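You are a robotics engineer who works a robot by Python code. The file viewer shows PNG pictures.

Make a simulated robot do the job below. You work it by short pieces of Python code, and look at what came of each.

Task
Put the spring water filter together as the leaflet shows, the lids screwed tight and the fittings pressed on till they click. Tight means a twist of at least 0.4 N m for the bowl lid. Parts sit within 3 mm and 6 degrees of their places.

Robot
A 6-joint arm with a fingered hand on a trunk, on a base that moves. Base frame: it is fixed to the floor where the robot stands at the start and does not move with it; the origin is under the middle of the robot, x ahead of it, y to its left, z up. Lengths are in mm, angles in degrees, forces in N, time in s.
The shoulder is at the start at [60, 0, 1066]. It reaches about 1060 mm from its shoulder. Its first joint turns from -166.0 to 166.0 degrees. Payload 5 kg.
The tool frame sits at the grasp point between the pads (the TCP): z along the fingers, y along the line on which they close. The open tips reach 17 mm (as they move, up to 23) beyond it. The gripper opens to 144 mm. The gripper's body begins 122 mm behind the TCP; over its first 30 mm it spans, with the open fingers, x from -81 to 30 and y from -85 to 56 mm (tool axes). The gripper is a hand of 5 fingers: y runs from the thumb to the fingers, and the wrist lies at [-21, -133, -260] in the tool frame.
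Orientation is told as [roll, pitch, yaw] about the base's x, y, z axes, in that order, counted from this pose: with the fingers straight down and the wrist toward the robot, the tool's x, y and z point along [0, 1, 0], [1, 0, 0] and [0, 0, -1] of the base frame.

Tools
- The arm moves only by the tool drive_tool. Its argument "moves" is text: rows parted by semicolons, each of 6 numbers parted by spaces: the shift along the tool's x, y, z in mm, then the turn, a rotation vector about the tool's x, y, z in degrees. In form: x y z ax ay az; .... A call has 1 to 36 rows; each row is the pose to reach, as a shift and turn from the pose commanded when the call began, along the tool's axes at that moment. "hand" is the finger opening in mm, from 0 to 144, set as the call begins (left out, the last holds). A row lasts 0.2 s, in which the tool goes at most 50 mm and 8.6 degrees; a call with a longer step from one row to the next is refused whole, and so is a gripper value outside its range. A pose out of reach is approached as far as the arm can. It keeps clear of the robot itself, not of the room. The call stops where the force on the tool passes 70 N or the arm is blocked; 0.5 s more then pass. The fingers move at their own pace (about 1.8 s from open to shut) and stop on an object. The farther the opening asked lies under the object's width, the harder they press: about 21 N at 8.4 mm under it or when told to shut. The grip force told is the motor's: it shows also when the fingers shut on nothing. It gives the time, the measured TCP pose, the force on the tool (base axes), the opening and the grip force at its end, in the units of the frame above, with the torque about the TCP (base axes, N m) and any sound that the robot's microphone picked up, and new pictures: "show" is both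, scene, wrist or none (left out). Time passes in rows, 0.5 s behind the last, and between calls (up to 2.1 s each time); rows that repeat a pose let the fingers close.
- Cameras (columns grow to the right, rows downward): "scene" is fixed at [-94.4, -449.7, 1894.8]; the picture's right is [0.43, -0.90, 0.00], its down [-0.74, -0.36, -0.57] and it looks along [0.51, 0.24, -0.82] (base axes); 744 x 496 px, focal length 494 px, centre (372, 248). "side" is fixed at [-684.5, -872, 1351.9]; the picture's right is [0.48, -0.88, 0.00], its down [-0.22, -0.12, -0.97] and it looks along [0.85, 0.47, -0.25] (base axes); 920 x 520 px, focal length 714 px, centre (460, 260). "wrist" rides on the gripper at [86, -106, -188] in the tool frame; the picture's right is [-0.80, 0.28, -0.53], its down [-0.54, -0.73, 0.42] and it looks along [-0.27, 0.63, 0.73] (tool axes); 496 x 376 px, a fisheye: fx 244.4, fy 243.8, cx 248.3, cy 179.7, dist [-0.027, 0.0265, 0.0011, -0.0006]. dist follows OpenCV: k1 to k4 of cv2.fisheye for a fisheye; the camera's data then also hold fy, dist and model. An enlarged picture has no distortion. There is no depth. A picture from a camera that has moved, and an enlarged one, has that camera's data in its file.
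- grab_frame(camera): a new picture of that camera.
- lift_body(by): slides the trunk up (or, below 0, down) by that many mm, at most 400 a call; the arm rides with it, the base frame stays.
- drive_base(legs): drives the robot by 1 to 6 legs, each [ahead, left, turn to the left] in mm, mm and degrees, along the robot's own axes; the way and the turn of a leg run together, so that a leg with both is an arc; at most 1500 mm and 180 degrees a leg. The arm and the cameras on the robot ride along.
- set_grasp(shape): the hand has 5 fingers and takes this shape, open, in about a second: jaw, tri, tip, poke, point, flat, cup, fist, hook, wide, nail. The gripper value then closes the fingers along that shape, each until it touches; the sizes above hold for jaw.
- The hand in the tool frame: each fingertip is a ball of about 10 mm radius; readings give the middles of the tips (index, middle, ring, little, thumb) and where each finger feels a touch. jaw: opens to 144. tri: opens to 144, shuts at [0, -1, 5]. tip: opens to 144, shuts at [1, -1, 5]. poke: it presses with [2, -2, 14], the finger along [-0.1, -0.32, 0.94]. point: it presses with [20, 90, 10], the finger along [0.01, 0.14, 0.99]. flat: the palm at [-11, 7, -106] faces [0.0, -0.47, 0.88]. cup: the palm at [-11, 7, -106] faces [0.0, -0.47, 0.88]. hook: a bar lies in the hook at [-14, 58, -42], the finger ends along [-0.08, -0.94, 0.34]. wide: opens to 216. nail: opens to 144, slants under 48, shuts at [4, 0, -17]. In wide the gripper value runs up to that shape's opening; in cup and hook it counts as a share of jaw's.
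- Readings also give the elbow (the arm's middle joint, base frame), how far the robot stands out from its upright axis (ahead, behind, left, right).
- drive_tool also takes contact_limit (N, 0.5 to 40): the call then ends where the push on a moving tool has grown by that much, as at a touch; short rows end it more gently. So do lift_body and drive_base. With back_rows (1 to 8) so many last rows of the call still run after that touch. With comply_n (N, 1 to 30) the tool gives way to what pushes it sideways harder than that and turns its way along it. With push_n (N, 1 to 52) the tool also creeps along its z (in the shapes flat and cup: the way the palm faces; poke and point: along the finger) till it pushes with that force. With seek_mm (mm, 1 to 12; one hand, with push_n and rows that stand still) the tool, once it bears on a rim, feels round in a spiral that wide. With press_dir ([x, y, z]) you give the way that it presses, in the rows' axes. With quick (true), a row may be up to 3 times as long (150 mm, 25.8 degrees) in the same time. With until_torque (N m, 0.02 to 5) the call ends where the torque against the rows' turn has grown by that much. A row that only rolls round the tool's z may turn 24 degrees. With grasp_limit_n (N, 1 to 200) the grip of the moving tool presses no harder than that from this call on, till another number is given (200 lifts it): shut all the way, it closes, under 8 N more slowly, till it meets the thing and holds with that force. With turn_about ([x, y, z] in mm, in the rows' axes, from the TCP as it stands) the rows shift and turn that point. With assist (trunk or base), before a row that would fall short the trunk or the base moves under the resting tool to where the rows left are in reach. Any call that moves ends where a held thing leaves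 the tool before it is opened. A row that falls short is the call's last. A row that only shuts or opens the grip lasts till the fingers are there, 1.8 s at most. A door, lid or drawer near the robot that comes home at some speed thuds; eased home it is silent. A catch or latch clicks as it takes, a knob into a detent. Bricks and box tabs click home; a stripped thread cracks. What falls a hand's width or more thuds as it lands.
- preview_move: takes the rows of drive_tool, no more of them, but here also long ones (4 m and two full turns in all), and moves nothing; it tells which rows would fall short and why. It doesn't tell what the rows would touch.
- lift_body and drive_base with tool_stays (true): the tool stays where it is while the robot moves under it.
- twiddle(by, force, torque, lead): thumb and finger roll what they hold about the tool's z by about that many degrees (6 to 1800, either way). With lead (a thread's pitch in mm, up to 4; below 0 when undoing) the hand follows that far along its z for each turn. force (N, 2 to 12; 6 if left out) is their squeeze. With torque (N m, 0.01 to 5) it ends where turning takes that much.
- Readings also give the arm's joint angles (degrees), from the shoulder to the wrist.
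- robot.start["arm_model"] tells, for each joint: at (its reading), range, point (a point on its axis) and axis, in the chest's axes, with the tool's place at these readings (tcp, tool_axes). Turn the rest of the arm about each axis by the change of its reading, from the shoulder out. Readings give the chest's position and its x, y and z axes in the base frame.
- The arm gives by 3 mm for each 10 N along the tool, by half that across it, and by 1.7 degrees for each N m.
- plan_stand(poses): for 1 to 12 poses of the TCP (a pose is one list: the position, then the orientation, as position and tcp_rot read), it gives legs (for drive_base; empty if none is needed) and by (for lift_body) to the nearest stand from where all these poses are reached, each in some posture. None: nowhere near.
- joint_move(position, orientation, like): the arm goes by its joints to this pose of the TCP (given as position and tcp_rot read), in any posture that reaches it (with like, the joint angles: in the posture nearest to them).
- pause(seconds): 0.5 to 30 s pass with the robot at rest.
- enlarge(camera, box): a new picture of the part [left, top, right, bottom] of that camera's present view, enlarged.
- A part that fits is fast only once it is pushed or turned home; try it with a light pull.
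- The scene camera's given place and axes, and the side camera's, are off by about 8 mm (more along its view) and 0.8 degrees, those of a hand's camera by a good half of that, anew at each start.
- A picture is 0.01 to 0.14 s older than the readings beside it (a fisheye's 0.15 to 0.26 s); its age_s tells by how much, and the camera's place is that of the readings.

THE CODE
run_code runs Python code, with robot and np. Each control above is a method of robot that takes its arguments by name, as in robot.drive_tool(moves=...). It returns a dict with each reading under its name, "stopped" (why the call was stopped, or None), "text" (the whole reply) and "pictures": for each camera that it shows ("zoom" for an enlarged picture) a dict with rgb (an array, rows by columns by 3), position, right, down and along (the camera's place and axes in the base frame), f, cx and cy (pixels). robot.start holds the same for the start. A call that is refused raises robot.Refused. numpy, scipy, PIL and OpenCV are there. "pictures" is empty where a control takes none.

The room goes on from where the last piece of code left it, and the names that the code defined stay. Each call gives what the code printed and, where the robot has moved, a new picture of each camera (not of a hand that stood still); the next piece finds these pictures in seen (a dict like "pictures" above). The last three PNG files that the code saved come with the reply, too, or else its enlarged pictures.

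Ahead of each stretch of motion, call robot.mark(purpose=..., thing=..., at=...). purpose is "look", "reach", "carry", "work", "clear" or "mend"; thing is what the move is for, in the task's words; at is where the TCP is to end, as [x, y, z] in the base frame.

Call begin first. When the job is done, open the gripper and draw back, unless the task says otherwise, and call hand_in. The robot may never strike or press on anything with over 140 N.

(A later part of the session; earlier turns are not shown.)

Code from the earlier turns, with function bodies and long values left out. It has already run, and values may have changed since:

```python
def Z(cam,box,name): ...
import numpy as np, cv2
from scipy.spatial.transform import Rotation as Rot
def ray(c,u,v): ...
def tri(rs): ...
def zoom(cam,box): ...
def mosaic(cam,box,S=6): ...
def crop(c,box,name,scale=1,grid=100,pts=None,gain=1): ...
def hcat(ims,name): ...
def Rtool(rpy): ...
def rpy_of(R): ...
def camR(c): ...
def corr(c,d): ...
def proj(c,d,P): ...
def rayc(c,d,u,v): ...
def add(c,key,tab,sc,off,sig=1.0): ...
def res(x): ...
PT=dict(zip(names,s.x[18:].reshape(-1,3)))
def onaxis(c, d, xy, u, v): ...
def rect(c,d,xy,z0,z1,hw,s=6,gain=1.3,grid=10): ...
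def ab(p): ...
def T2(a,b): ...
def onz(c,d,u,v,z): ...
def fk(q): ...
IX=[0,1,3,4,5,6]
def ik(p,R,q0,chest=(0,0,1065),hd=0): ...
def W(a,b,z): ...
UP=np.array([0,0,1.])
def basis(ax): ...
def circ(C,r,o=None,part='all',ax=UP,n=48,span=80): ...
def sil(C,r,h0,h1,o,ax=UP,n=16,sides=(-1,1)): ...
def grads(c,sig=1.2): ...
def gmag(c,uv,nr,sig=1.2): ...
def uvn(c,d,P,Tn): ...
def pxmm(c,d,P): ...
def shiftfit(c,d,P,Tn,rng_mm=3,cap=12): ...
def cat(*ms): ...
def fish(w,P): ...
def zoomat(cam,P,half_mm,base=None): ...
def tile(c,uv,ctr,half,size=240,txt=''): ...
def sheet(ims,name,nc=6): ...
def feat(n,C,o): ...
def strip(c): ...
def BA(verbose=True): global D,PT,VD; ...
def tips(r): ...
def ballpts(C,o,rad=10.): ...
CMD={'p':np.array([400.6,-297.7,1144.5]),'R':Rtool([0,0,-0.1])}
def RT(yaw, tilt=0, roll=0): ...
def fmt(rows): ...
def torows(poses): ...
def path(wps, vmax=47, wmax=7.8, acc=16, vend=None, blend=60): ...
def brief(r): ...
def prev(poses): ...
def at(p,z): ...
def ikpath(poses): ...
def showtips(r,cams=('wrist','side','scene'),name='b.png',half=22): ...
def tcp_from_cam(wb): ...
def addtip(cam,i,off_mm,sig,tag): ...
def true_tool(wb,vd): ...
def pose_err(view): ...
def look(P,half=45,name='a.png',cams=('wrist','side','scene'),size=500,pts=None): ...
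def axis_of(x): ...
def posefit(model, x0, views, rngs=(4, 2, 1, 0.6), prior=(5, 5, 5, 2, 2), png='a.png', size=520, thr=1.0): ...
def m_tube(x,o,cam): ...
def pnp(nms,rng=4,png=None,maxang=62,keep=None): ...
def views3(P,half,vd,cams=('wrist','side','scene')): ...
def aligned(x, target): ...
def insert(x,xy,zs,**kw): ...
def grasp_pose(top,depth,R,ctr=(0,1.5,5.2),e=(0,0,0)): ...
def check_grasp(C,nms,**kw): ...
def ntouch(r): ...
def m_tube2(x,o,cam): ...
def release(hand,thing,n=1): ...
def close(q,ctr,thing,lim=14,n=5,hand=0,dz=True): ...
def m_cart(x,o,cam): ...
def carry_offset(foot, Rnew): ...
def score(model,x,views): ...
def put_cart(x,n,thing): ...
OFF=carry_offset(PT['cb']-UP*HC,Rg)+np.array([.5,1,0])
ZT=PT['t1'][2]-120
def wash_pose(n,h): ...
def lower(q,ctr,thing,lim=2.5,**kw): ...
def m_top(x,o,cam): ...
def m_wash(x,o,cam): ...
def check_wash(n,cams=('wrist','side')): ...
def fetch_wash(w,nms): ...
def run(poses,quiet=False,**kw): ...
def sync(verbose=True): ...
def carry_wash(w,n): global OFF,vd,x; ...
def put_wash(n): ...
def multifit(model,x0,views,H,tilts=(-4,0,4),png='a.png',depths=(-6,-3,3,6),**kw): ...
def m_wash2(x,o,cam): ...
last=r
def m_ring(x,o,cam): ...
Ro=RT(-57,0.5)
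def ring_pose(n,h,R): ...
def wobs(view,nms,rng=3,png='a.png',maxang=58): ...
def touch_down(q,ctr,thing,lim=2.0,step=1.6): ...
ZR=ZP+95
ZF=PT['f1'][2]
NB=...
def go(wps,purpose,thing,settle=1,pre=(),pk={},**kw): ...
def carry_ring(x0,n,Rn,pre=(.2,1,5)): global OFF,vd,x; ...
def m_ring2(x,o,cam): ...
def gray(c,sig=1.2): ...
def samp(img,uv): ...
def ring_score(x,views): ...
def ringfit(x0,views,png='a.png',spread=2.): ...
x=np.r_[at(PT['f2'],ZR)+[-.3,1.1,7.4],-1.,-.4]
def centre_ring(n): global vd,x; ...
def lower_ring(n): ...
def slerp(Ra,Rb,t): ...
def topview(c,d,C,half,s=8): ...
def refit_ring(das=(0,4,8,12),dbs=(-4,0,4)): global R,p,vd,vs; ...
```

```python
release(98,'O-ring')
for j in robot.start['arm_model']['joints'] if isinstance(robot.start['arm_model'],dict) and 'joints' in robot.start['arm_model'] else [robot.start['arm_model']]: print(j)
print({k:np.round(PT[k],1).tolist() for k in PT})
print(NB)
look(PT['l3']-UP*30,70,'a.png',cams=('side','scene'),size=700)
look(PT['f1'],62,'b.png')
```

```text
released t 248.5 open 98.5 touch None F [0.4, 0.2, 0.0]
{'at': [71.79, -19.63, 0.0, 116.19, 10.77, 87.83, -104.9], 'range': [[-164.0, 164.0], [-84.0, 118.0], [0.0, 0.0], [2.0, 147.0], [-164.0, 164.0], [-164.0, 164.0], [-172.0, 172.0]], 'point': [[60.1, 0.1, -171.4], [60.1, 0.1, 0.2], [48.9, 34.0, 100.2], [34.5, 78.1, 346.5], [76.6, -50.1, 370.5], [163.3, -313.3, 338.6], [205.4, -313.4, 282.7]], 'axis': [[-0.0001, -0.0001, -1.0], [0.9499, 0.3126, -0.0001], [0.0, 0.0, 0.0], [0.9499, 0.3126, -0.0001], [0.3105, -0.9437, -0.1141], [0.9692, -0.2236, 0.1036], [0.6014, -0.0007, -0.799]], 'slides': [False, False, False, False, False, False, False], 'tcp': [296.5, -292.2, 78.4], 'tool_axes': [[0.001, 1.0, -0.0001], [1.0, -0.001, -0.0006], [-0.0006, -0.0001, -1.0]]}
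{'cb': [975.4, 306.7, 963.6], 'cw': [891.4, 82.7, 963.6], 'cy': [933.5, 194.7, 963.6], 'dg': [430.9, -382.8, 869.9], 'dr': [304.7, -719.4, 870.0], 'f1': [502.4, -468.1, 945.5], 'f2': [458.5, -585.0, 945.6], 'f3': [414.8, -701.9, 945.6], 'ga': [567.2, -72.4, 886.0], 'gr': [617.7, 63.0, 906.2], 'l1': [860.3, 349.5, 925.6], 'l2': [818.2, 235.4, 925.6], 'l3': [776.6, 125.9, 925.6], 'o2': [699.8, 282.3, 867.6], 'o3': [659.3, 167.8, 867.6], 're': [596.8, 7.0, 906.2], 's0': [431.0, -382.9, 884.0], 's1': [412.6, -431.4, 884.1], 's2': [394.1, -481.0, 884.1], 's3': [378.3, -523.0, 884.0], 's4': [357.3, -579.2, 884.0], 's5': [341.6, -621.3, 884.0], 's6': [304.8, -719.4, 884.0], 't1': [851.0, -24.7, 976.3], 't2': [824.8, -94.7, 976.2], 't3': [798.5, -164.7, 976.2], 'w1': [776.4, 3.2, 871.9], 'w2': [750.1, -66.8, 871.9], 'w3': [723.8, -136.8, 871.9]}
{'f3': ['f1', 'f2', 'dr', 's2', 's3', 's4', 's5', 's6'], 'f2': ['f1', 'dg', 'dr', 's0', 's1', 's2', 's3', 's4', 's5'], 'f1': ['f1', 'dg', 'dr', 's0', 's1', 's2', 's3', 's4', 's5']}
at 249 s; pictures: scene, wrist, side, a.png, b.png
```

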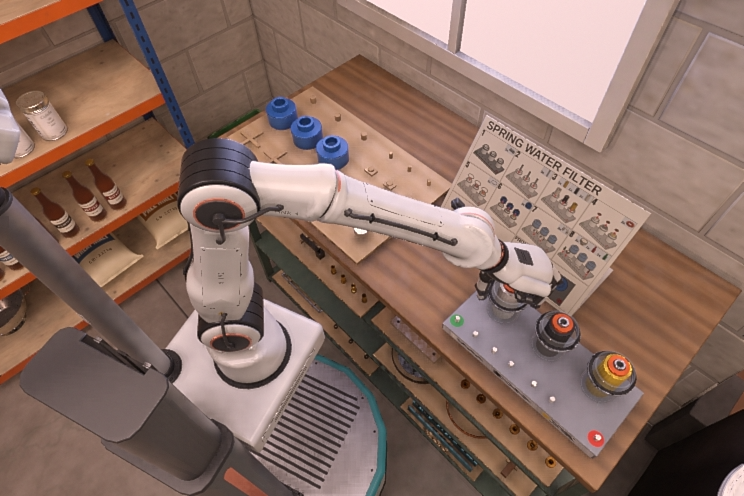

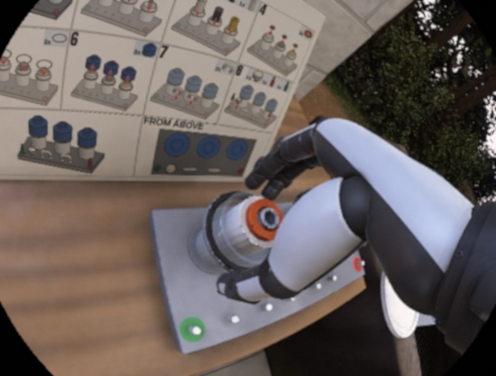

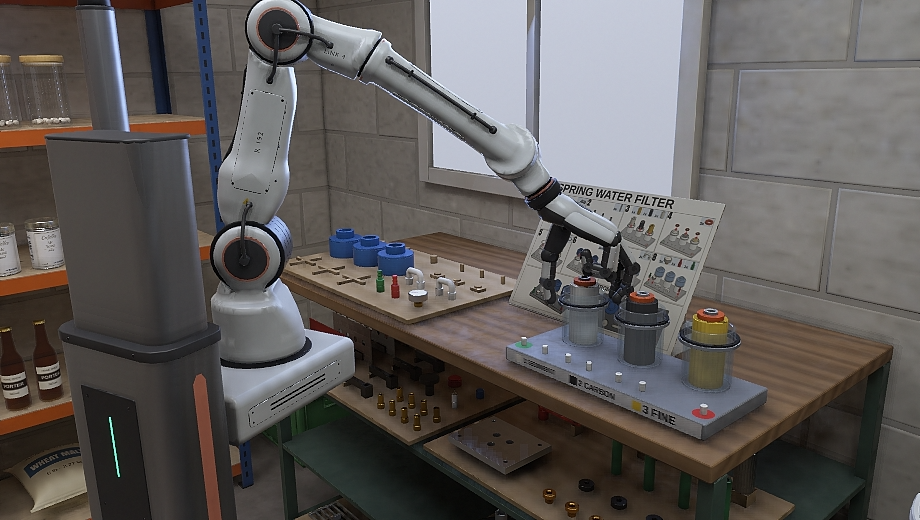

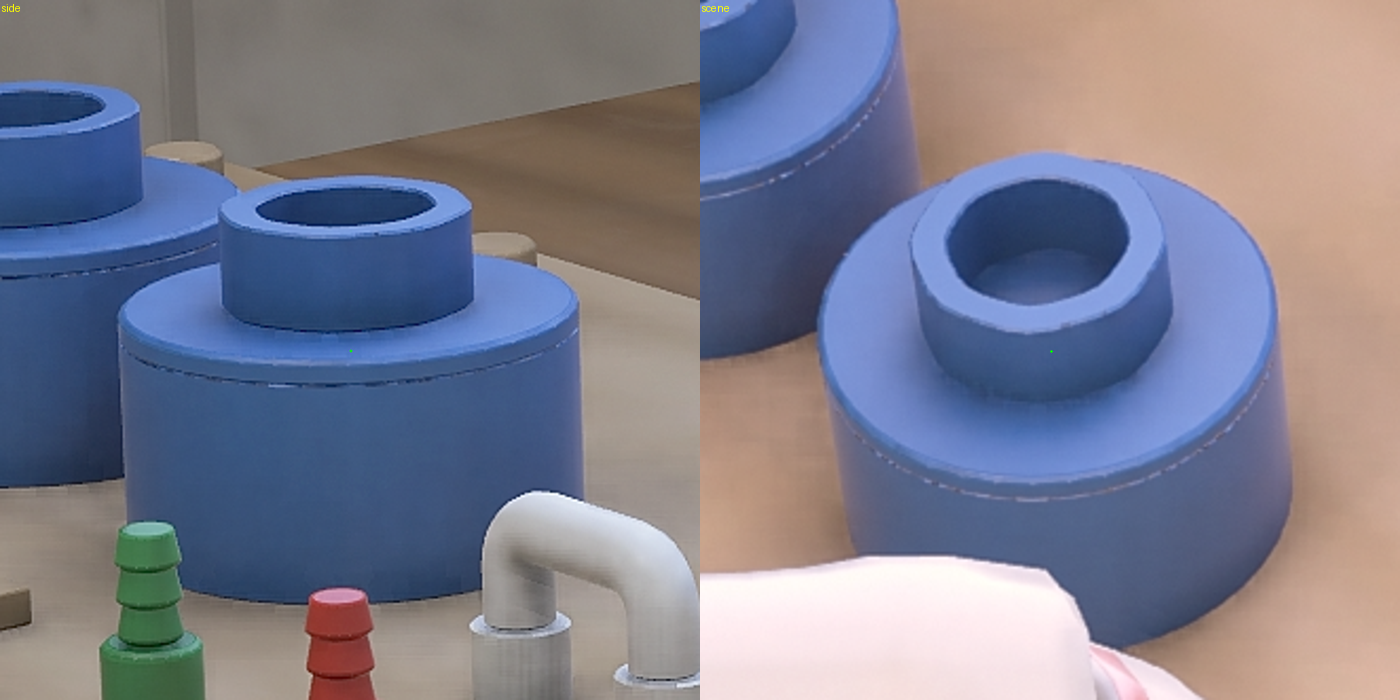

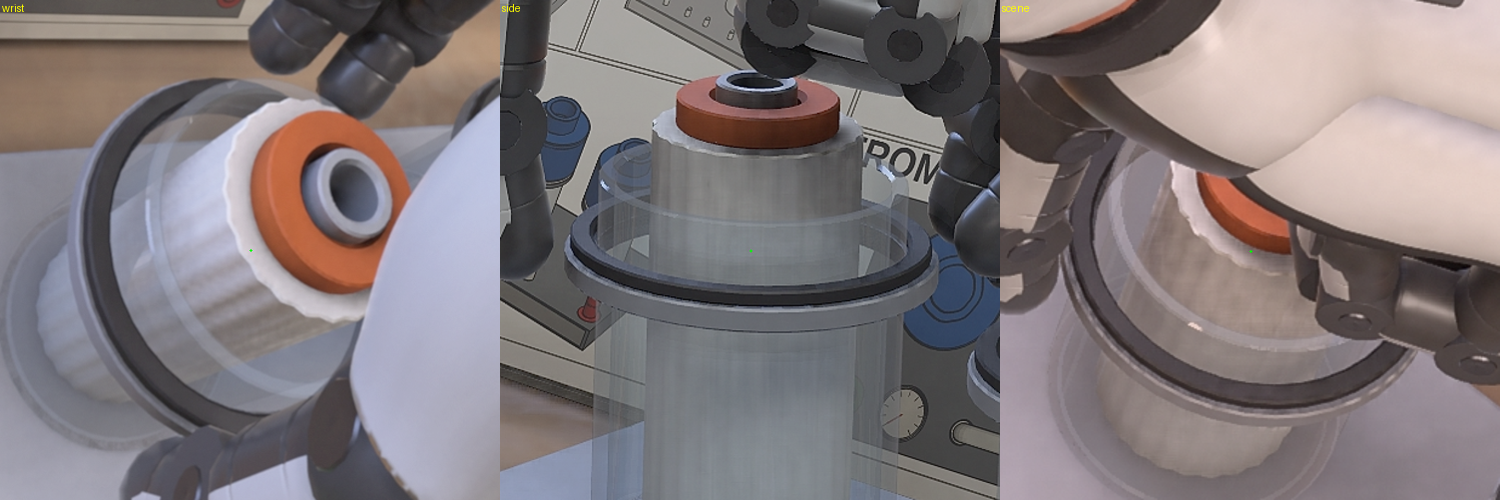

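```python
def yawrange(P,chest,y0=None,step=5,tilt=0.5):
    az=np.degrees(np.arctan2(P[1]-chest[1],P[0]-chest[0]-60))
    y0=round(az/5)*5
    q0,e=ik(P,RT(y0,tilt),[-az,20,0,110,0,30,0],chest);out={y0:q0}
    for sg in(1,-1):
        q=q0
        for k in range(1,60):
            y=y0+sg*k*step;qn,e=ik(P,RT(y,tilt),q,chest)
            if e>.5 or qn[3]<12: break
            q=qn;out[y]=q
    ys=sorted(out);Q=np.array([out[y] for y in ys])
    return ys,Q
ch=np.array(last['chest position'])
for dz in(0,-100,-200,100):
    for n in('f1','f2','f3'):
        ys,Q=yawrange(at(PT[n],1020),ch+[0,0,dz]);print(dz,n,ys[0],ys[-1],Q[0][IX].round(0),Q[-1][IX].round(0),'maxstep',np.abs(np.diff(Q,axis=0)).max(0)[IX].round(0))
```

```text
0 f1 -205 60 [ 47.  44.  53. -87. 162.  83.] [  64.   38.   63.  -13.  125. -168.] maxstep [ 2.  2.  3.  9.  7. 13.]
0 f2 -190 45 [  54.   56.   32. -100.  162.   57.] [  73.   56.   34.  -17.  137. -164.] maxstep [ 1.  4.  7. 10. 13. 12.]
0 f3 -160 0 [ 60.  60.  26. -80. 124.  53.] [  81.   58.   30.    4.  105. -114.] maxstep [ 1.  6. 10.  6. 10. 10.]
-100 f1 -180 55 [  43.   36.   53. -101.  162.   57.] [  65.   36.   52.  -20.  140. -167.] maxstep [ 2.  2.  4.  8. 10. 10.]
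-100 f2 -170 30 [ 52.  46.  36. -97. 150.  46.] [  74.   50.   28.  -14.  137. -147.] maxstep [ 1.  5.  8.  8. 11.  9.]
-100 f3 -145 -15 [ 60.  52.  25. -79. 120.  37.] [ 81.  50.  29.   2. 102. -96.] maxstep [ 1.  6. 10.  6. 10.  8.]
-200 f1 -160 45 [  41.   31.   46. -110.  163.   33.] [  66.   38.   35.  -29.  158. -164.] maxstep [ 2.  4.  6. 10. 12. 12.]
-200 f2 -150 10 [ 51.  41.  30. -96. 143.  28.] [  75.   48.   18.  -11.  135. -122.] maxstep [ 1.  8. 14.  9. 12.  8.]
-200 f3 -120 -40 [ 62.  45.  23. -66. 109.  16.] [ 78.  43.  26.  -7.  96. -65.] maxstep [1. 5. 8. 6. 8. 7.]
100 f1 -275 65 [ 60.  49.  59. -26. 129. 167.] [  63.   43.   69.   -9.  114. -171.] maxstep [ 2.  2.  3. 17.  5. 22.]
100 f2 -205 50 [ 55.  66.  29. -91. 160.  75.] [  72.   59.   42.  -12.  124. -166.] maxstep [ 1.  4.  7. 13. 12. 17.]
100 f3 -170 10 [ 60.  69.  24. -79. 124.  64.] [  81.   66.   28.    4.  105. -127.] maxstep [ 1.  6. 11.  9. 11. 13.]
at 249 s; pictures: none, as the robot has not moved
```

```python
RL=RT(35,.5)
CT=(.3,.6,5.3)
p0=CMD['p'].copy()
tg=grasp_pose(PT['l3'],-19,RL,CT,e=(0,-.8,.5))
wps=[(at(p0,1050),None,50),(at(tg,1040),RL,70),(tg,RL)]
ikpath(path(wps))
r=go(wps,'reach','lid',settle=2,pre=(2,9))
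q,vd=check_grasp(PT['l3'],['l3','l2','gr','re','ga','l1'],png='a.png')
look(PT['f1'],62,'b.png',cams=('side','scene'))
```

```text
q min [ -3.94 -10.08 101.18  -7.84  23.85 -68.66   0.  ] max [ 56.19  17.63 121.87  29.03  43.78  -5.15   0.  ] step [4.89 4.92 4.7  4.89 6.45 5.48 0.  ]
t 254.3 stop None pos [774.4, 125.7, 947.5] rot [0.0, -0.6, 34.9] dcmd [-1.85 -0.34 -1.85] F [-0.5, -0.4, 0.1] T [-0.01, 0.0, 0.02] open 98.6 grip 0.0
    mean force: [-0.03, -0.11, -0.13]
    fingertips: [[11.9, 59.3, 6.0], [-12.1, 58.4, 6.1], [-36.1, -10.1, -78.2], [-52.4, -11.3, -87.3], [0.1, -61.2, 3.3]]
    joint angles: [-3.9, 17.3, 0.0, 104.7, 29.6, 35.2, -69.1]
    joints allow a turn about the tool's z of: [10.0, -90.0]
pnp [-0.97 -0.72  1.14  0.01 -0.04 -0.02] {'l3': 0.9, 'l2': 0.7, 'gr': 0.7, 'l1': 0.7}
true-cmd [-1.6  -0.39 -0.62] part in tool [-0.97  1.47 23.19]
at 254 s; pictures: scene, wrist, side, a.png, b.png
```

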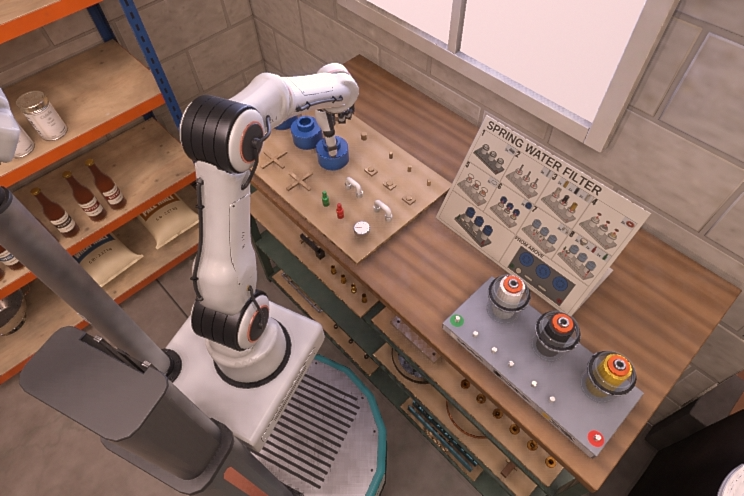

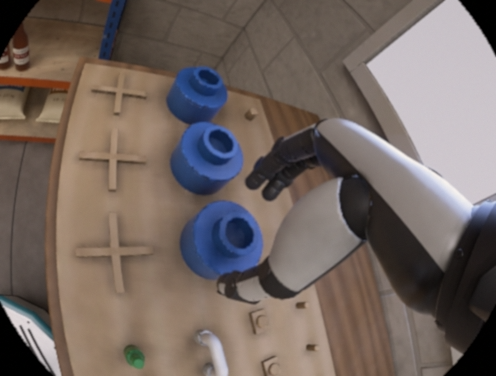

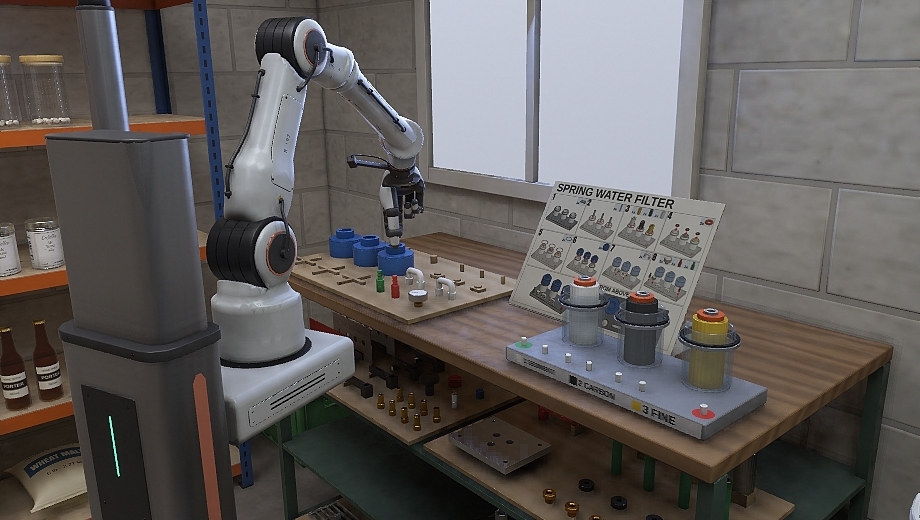

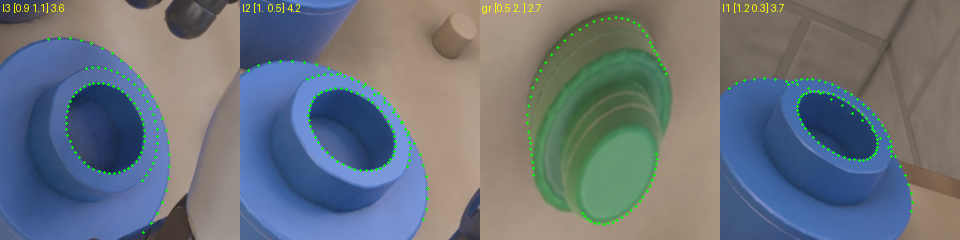

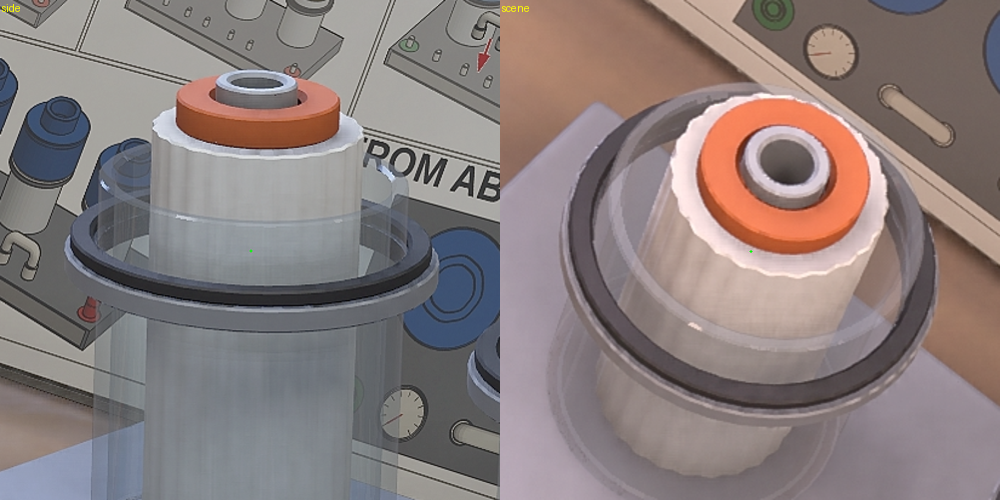

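```python
def take_lid(q,depth=6.5):
    d=CMD['R']@(np.array(q)+[0,0,depth]-np.array(CT));p0=CMD['p'].copy();tg=p0+d
    robot.mark(purpose='reach',thing='lid',at=tg.tolist())
    fr=[.15,.4,.65,.85,.96,1]
    r=run([(p0+d*np.array([min(1,2*f)]*2+[f]),CMD['R']) for f in fr],hand=62,contact_limit=4,quiet=True);print(r['stopped'],r['position'],r['opening'],r.get('touch'))
    r=run([(CMD['p'],CMD['R'])],hand=0,grasp_limit_n=200)
    return r
r=take_lid(q)
look(PT['l3']-UP*20,62,'b.png')
```

```text
None [776.4, 125.9, 924.2] 62.1 None
t 257.1 stop None pos [776.4, 125.9, 924.4] rot [0.0, -0.5, 34.9] dcmd [-1.46  0.28 -0.57] F [-0.6, -0.7, 0.4] T [0.02, 0.01, 0.03] open 44.2 grip 21.3
    mean force: [0.04, 0.02, -0.06]
    fingertips: [[12.0, 29.5, 4.9], [-12.0, 31.1, 4.9], [-35.3, -9.9, -80.6], [-50.8, -12.2, -90.7], [0.6, -33.0, 2.8]]
    touch: [[9.4, 23.0, 5.4], [-10.6, 22.7, 5.3], -, -, [-1.3, -24.8, 4.1]]
    joint angles: [-3.8, 19.3, 0.0, 105.5, 33.5, 32.8, -72.2]
    joints allow a turn about the tool's z of: [10.0, -90.0]
at 257 s; pictures: scene, wrist, side, b.png
```

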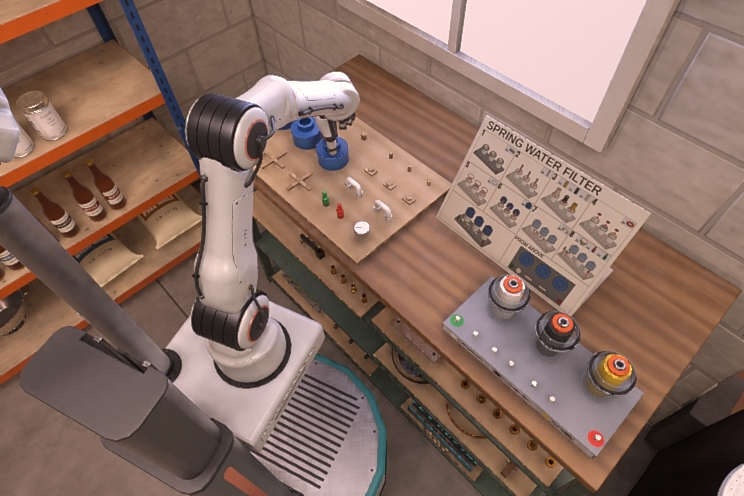

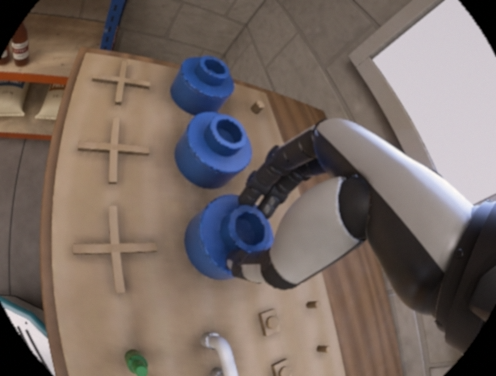

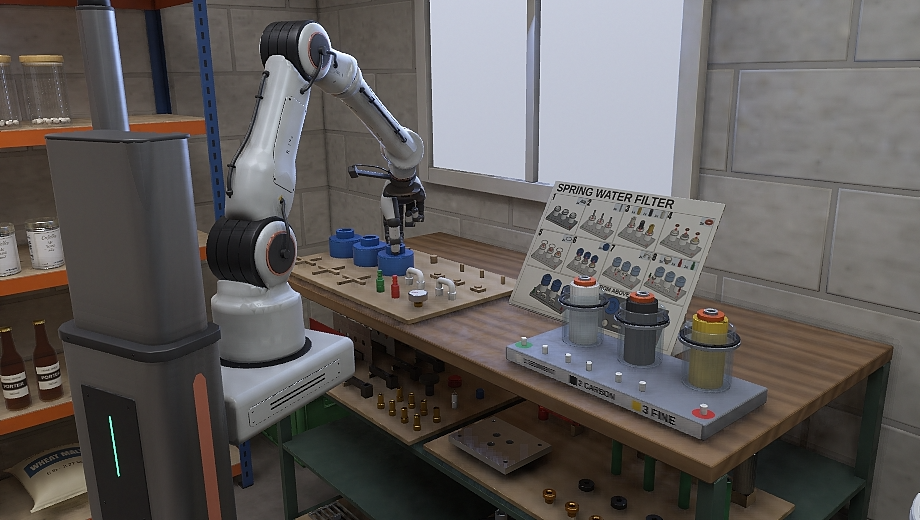

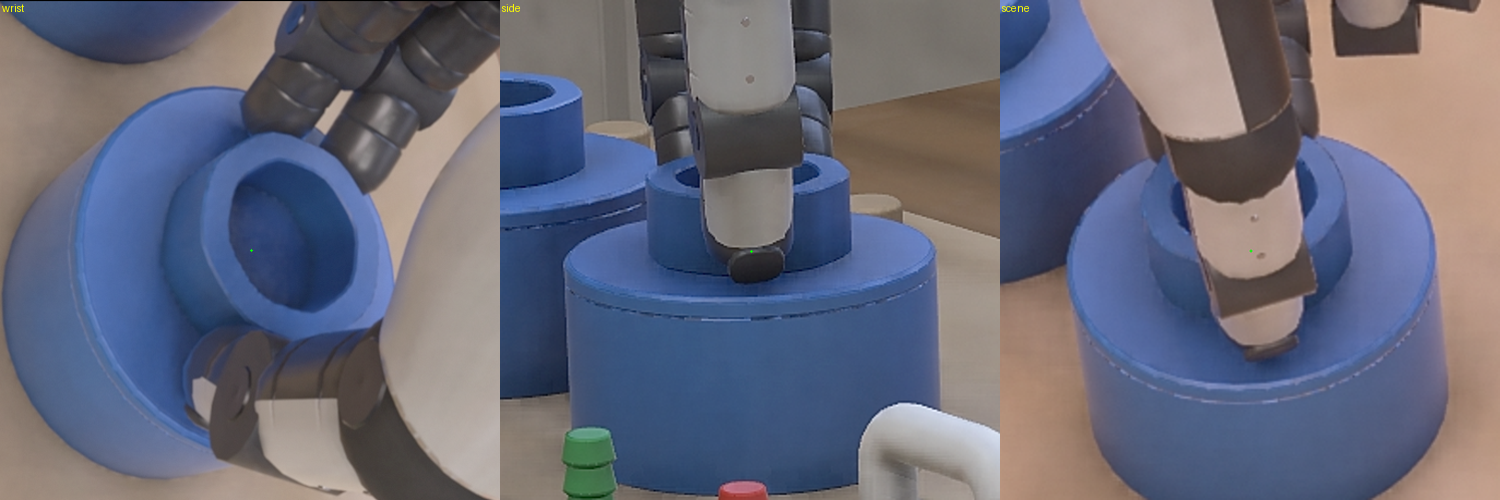

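```python
HL=69.3;HB=48.5
def m_lid(x,o,cam):
    C=x[:3];ax=axis_of(x)
    if cam=='side':
        return cat(sil(C,45.9,3,HB-3,o,ax,n=24),circ(C+ax*.3,45.8,o,'near',ax,n=80),circ(C+ax*(HB-.5),45.6,o,'far',ax,n=40),circ(C+ax*(HB-4.2),46,o,'near',ax,n=40))
    if cam=='scene':
        return cat(sil(C,45.9,3,HB-3,o,ax,n=16),circ(C+ax*.3,45.8,o,'near',ax,n=80),circ(C+ax*(HB-4.2),46,o,'near',ax,n=40))
    return cat(sil(C,45.9,3,HB-3,o,ax,n=12),circ(C+ax*.3,45.8,o,'near',ax,n=80,span=70),circ(C+ax*(HB-4.2),46,o,'near',ax,n=40),circ(C+ax*HL,18,o,'all',ax,n=40))
def carry_lid(src,n,Rn,zc,nb):
    global x,vd,OFF
    foot0=at(PT[src],ZT);p0=CMD['p'].copy();OFF=carry_offset(foot0,Rn)
    tg=at(PT[n],ZR+8)+OFF;zt=zc+OFF[2]
    wps=[(at(p0,min(zt,1050)),None,60),(W(610,-60,zt),Rn,120),(at(tg,zt),Rn,zc-1000),(tg,Rn)]
    ikpath(path(wps))
    r=go(wps,'carry','lid',pre=(.5,3,9),settle=2,pk=dict(vend=5))
    assert ntouch(r)>=2
    vd=pnp(nb,maxang=60);foot=CMD['p']-OFF
    x,sd=multifit(m_lid,np.r_[foot,0,0],views3(foot+UP*25,75,vd,('wrist','side')),HL,tilts=(-2,2),depths=(-3,3))
    print(x,sd,'lid - rim',x[:3]-at(PT[n],ZR))
carry_lid('l3','f1',RT(45,.5),1025,['dg','s0','s1','s2','s3','s4','s5','f2'])
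```

```text
q min [  -3.91   -0.2    66.32   -5.29   33.96 -151.49    0.  ] max [ 65.92  31.75 107.7   31.27 118.77 -63.27   0.  ] step [6.1  6.43 9.2  5.94 6.25 7.91 0.  ]
t 263.1 stop None pos [502.9, -469.1, 1042.6] rot [-0.1, -0.6, 44.9] dcmd [-0.75 -1.02  1.03] F [-0.1, -0.1, -0.5] T [-0.01, 0.04, 0.0] open 42.2 grip 21.0
    mean force: [-0.04, -0.01, -1.4]
    fingertips: [[11.6, 28.7, 4.7], [-12.9, 29.9, 6.0], [-35.4, -6.0, -93.2], [-52.2, -8.5, -100.3], [0.3, -33.0, 4.1]]
    touch: [[9.7, 22.3, 4.4], [-10.8, 22.2, 5.2], -, -, [-1.3, -25.3, 4.0]]
    joint angles: [65.8, 31.4, 0.0, 70.3, -2.4, 113.4, -150.9]
    joints allow a turn about the tool's z of: [240.0, -10.0]
pnp [-1.3  -0.09  1.09 -0.02 -0.01  0.11] {'dg': 1.2, 's0': 1.3, 's1': 1.7, 's2': 2.0, 's3': 2.0, 's4': 0.5, 'f2': 0.6}
score 3.29
[ 503.68 -467.86  973.86    0.36    0.25] [0.06 0.04 0.06 0.06 0.08] lid - rim [1.31 0.21 8.98]
at 263 s; pictures: scene, wrist, side, a.png
```

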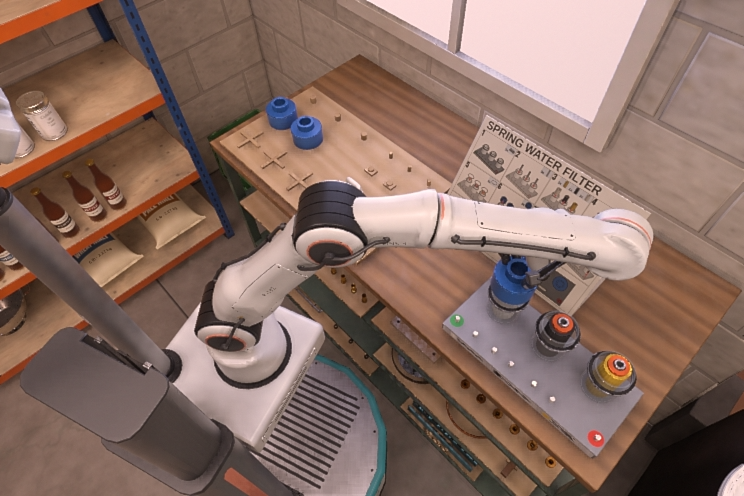

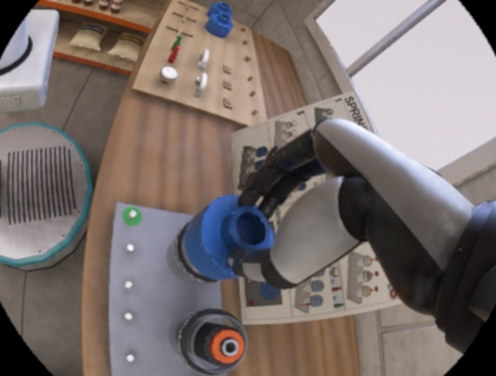

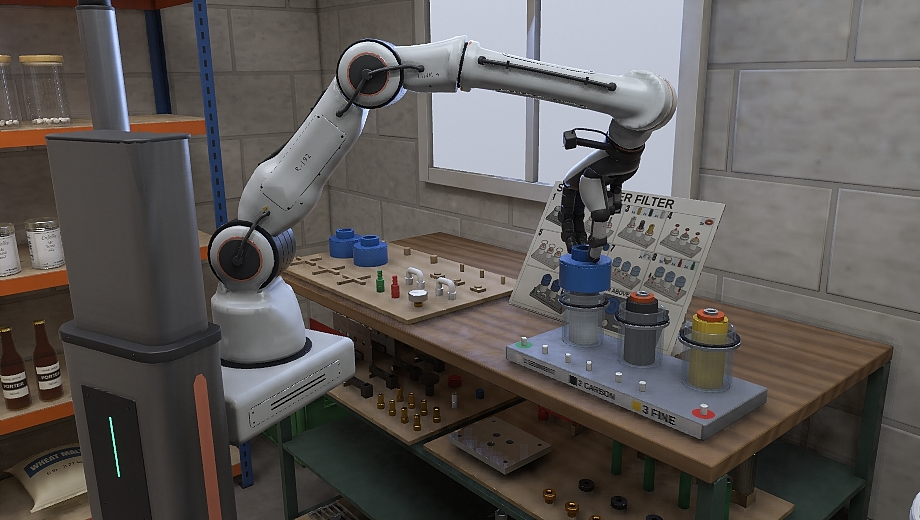

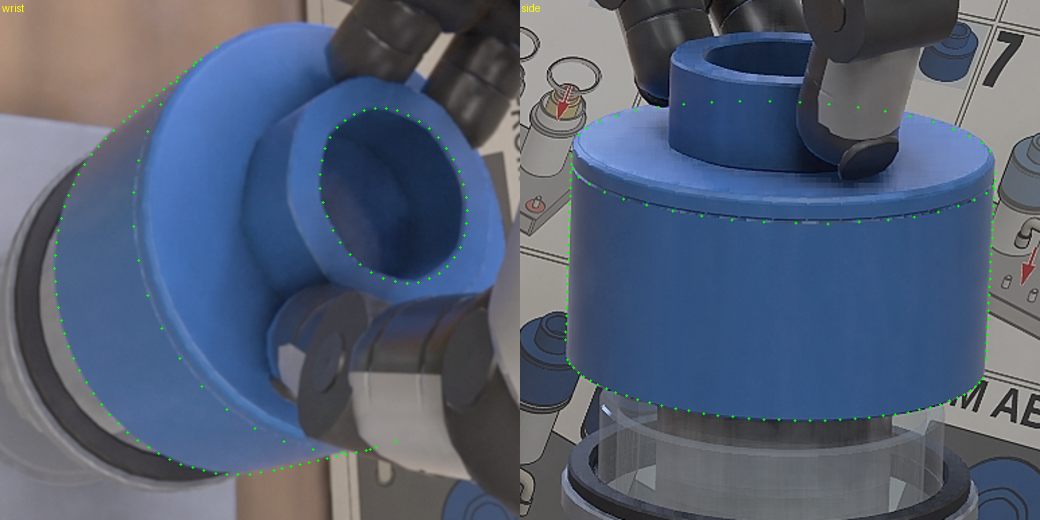

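```python
HS=HB-3.6
def m_lid(x,o,cam):
    C=x[:3];ax=axis_of(x)
    if cam=='side':
        return cat(sil(C,45.9,3,HB-3,o,ax,n=24),circ(C+ax*.3,45.8,o,'near',ax,n=80),circ(C+ax*(HB-.5),45.6,o,'far',ax,n=40),circ(C+ax*HS,46,o,'near',ax,n=40))
    if cam=='scene':
        return cat(sil(C,45.9,3,HB-3,o,ax,n=16),circ(C+ax*.3,45.8,o,'near',ax,n=80),circ(C+ax*HS,46,o,'near',ax,n=40),circ(C+ax*HL,18,o,'all',ax,n=40))
    return cat(sil(C,45.9,3,HB-3,o,ax,n=12),circ(C+ax*.3,45.8,o,'near',ax,n=80,span=70),circ(C+ax*HS,46,o,'near',ax,n=40),circ(C+ax*HL,18,o,'all',ax,n=40))
def m_fl(x,o,cam):
    C=x[:3];ax=axis_of(x)
    if cam=='side': return cat(circ(C-UP*5.8,45.9,o,'near',n=80,span=88),sil(C,46,-5,-1,o,n=5),sil(C,38,-50,-10,o,n=14),sil(C,38,6,17,o,n=6))
    return cat(circ(C-UP*5.8,45.9,o,'near',n=90,span=75))
def lid_vs_bowl(n,x0,cams=('wrist','side','scene')):
    vs=views3(x0[:3]+UP*12,80,vd,cams)
    xl,sd=posefit(m_lid,x0,vs,rngs=(2,1,.6),png='a.png')
    xf,sd=posefit(m_fl,np.r_[PT[n],0,0],vs,rngs=(2,1,.6),prior=(3,3,.3,.01,.01),png='b.png')
    print('lid-PT',xl-np.r_[at(PT[n],ZR),0,0],'flange-PT',xf[:3]-PT[n]);return xl,xf
xl,xf=lid_vs_bowl('f1',x)
```

```text
lid-PT [1.66 0.37 8.65 0.3  0.4 ] flange-PT [ 0.38  0.08 -0.17]
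at 263 s; pictures: a.png, b.png
```

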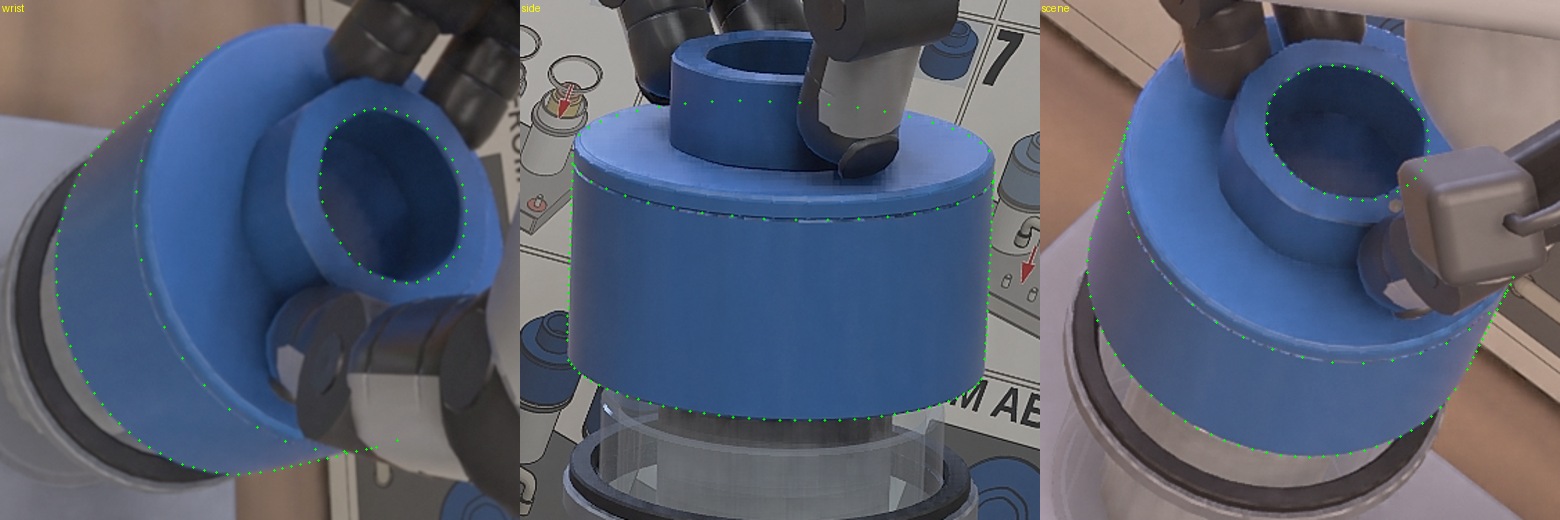

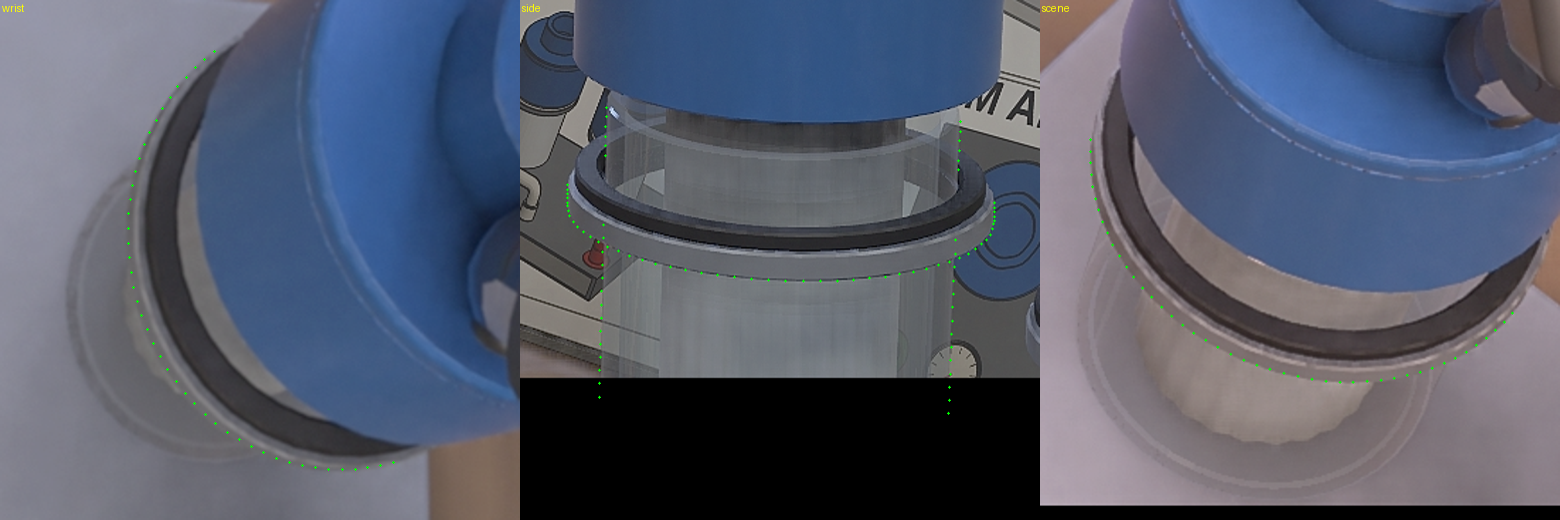

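```python
def set_lid(n,xl,xf,zs=None):
    zs=zs or [ZR+6,ZR+3.5,ZR+1.5,ZR-.5,ZR-2.5,ZR-4.5,ZR-6.5,ZR-8.5,ZR-10.5,ZR-12.5,ZR-14.5,ZR-16.5]
    robot.mark(purpose='carry',thing='lid',at=aligned(xl,at(xf[:3],ZF+6))[0].tolist())
    return insert(xl,xf[:3],zs,contact_limit=4)
r=set_lid('f1',xl,xf)
vd=pnp(['dg','s0','s1','s2','s3','s4','s5','f2'],maxang=60)
x0=np.r_[xf[:2],xl[2]+r['position'][2]-1042.6,0,0]
xl2,xf2=lid_vs_bowl('f1',x0)
```

```text
t 265.4 stop stopped in row 9: the force on the tool changed by as much as was asked; the commanded pose now lies on the row's line, as far along as the tool got pos [501.0, -467.2, 1028.5] rot [-0.5, -0.6, 44.8] dcmd [0. 0. 0.] F [-0.7, 0.7, 0.1] T [0.02, -0.02, 0.05] open 41.8 grip 20.7
    fingertips: [[11.6, 28.7, 4.7], [-13.5, 29.6, 4.1], [-35.4, -6.0, -93.2], [-52.2, -8.5, -100.3], [0.3, -33.0, 4.1]]
    touch: [[9.5, 22.3, 4.9], [-10.8, 23.2, 5.5], -, -, [-1.0, -24.9, 3.8]]
    joint angles: [66.0, 31.2, 0.0, 72.6, -1.0, 110.7, -151.1]
    joints allow a turn about the tool's z of: [90.0, -10.0]
    stopped in row 9: the force on the tool changed by as much as was asked; the commanded pose now lies on the row's line, as far along as the tool got
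sync dp [ 1.34 -0.66 -1.79] dR [0.01 0.01 0.21]
foot z now ~ 959.432722401953 target 948.3827945015239
pnp [-0.37 -0.68  1.23  0.05  0.05  0.09] {'dg': 1.9, 's0': 1.7, 's1': 0.9, 's2': 1.4, 's3': 2.0, 's4': 0.6, 'f2': 0.3}
lid-PT [-0.58 -0.16 -6.05  0.03  0.15] flange-PT [-0.23 -0.08  0.57]
at 265 s; pictures: scene, wrist, side, a.png, b.png
```

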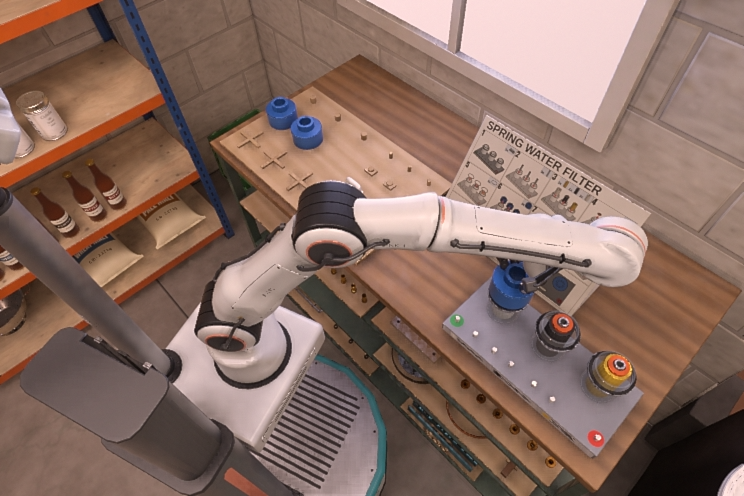

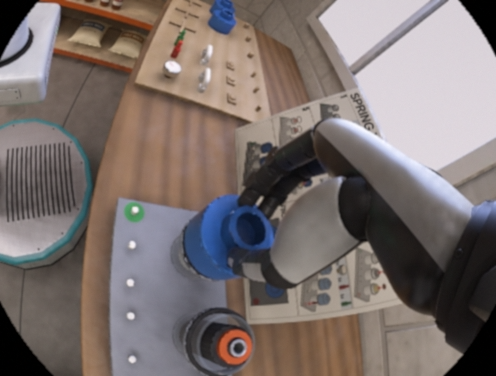

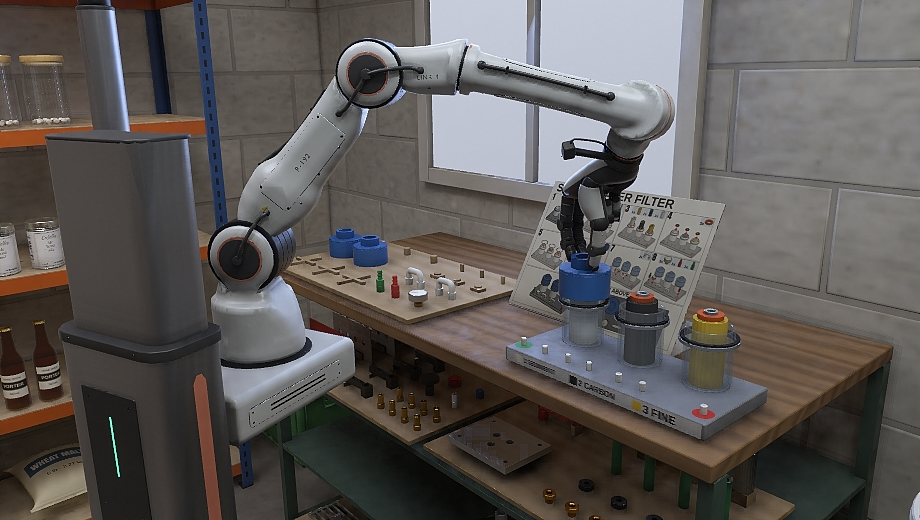

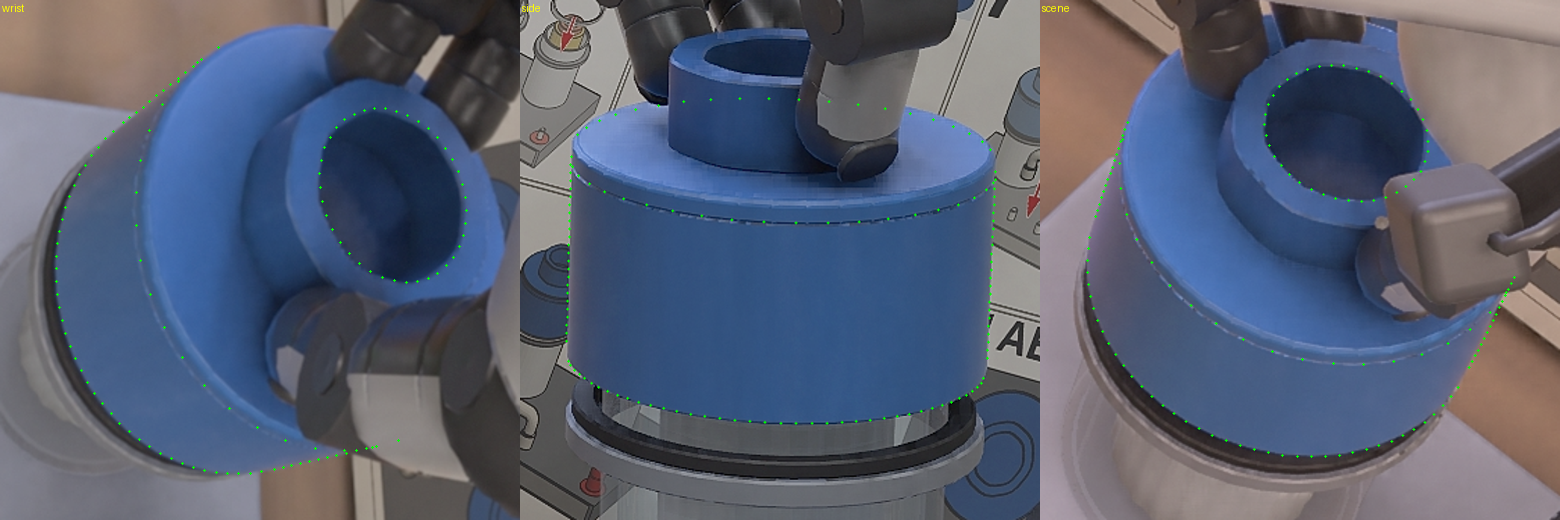

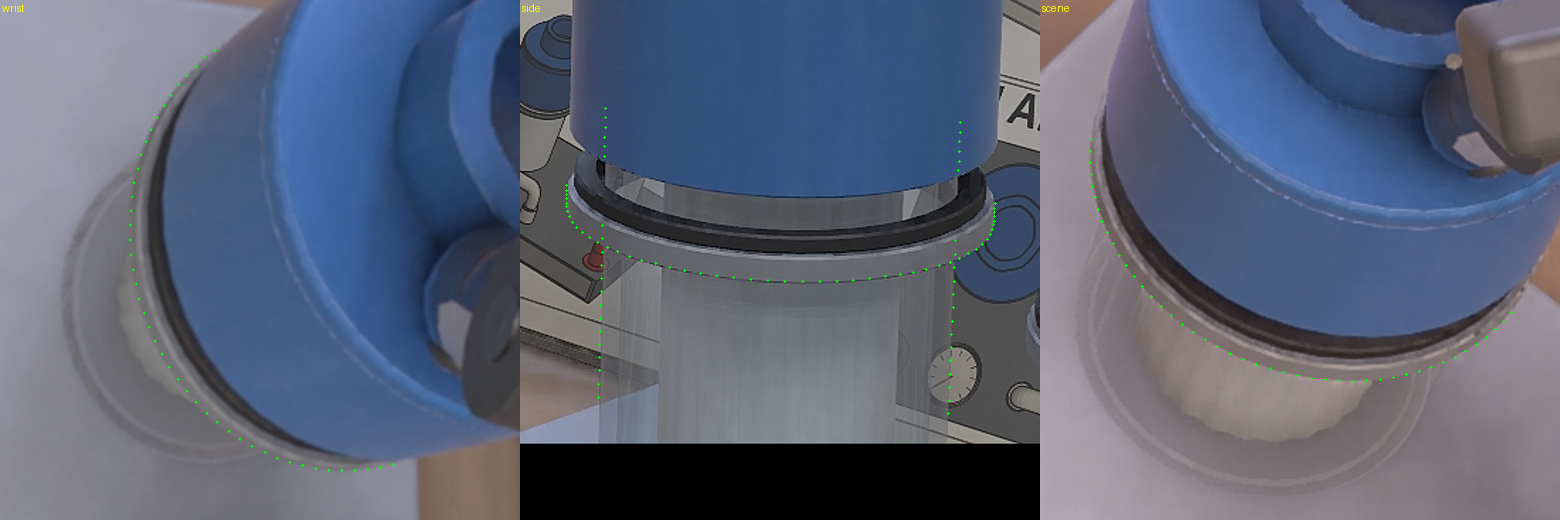

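```python
wb=robot.grab_frame(camera='wrist')['pictures']['wrist'];pt,Rt=true_tool(wb,vd)
knob=xl2[:3]+axis_of(xl2)*HL
offL=Rt.T@(knob-pt);print('knob top in tool',offL,'true-cmd',pt-CMD['p'],'true rot',rpy_of(Rt),'cmd',rpy_of(CMD['R']))
def turn_rows(ang,off,step=8.4,ease=True):
    a=[];s=0;k=0
    while s<abs(ang)-1e-6:
        v=min(step,(k+1)*3 if ease else step);s=min(abs(ang),s+v);a.append(s);k+=1
    p0,R0=CMD['p'].copy(),CMD['R'].copy();off=np.r_[off[:2],0];out=[]
    for s in a:
        R=Rot.from_euler('z',np.sign(ang)*s,degrees=True).as_matrix()@R0
        d=(R0-R)@off;d[2]=0;out.append((p0+d,R))
    return out
ps=turn_rows(-100,offL);prev(ps)
robot.mark(purpose='work',thing='lid',at=ps[-1][0].tolist())
r=run(ps,push_n=6,until_torque=0.5)
look(PT['f1']+UP*20,70,'a.png')
```

```text
knob top in tool [-0.79 -0.57 -0.58] true-cmd [-0.52  0.56  0.83] true rot [-0.46 -0.64 45.03] cmd [-0.48 -0.6  45.01]
13 rows: every row is in reach
fingertips at the last pose, as now bent (base frame): [[530.0, -486.0, 1022.0], [510.0, -501.0, 1023.0], [470.0, -483.0, 1120.0], [456.0, -491.0, 1127.0], [484.0, -442.0, 1023.0]]
t 268.4 stop None pos [502.1, -468.5, 1026.4] rot [-0.5, -0.7, -55.2] dcmd [0. 0. 0.] F [1.0, 0.3, 3.1] T [-0.01, -0.02, 0.1] open 42.1 grip 21.2
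    fingertips: [[11.6, 28.7, 4.7], [-11.9, 29.9, 5.2], [-35.4, -6.0, -93.2], [-52.2, -8.5, -100.3], [0.3, -33.0, 4.1]]
    touch: [[10.0, 22.4, 4.8], [-11.5, 22.7, 4.2], -, -, [-0.7, -23.9, 4.0]]
    joint angles: [55.9, 1.1, 0.0, 113.1, -8.0, 32.5, -9.4]
    joints allow a turn about the tool's z of: [0.0, 0.0]
sync dp [ 0.95 -0.52 -1.87] dR [0.08 0.04 0.21]
at 268 s; pictures: scene, wrist, side, a.png
```

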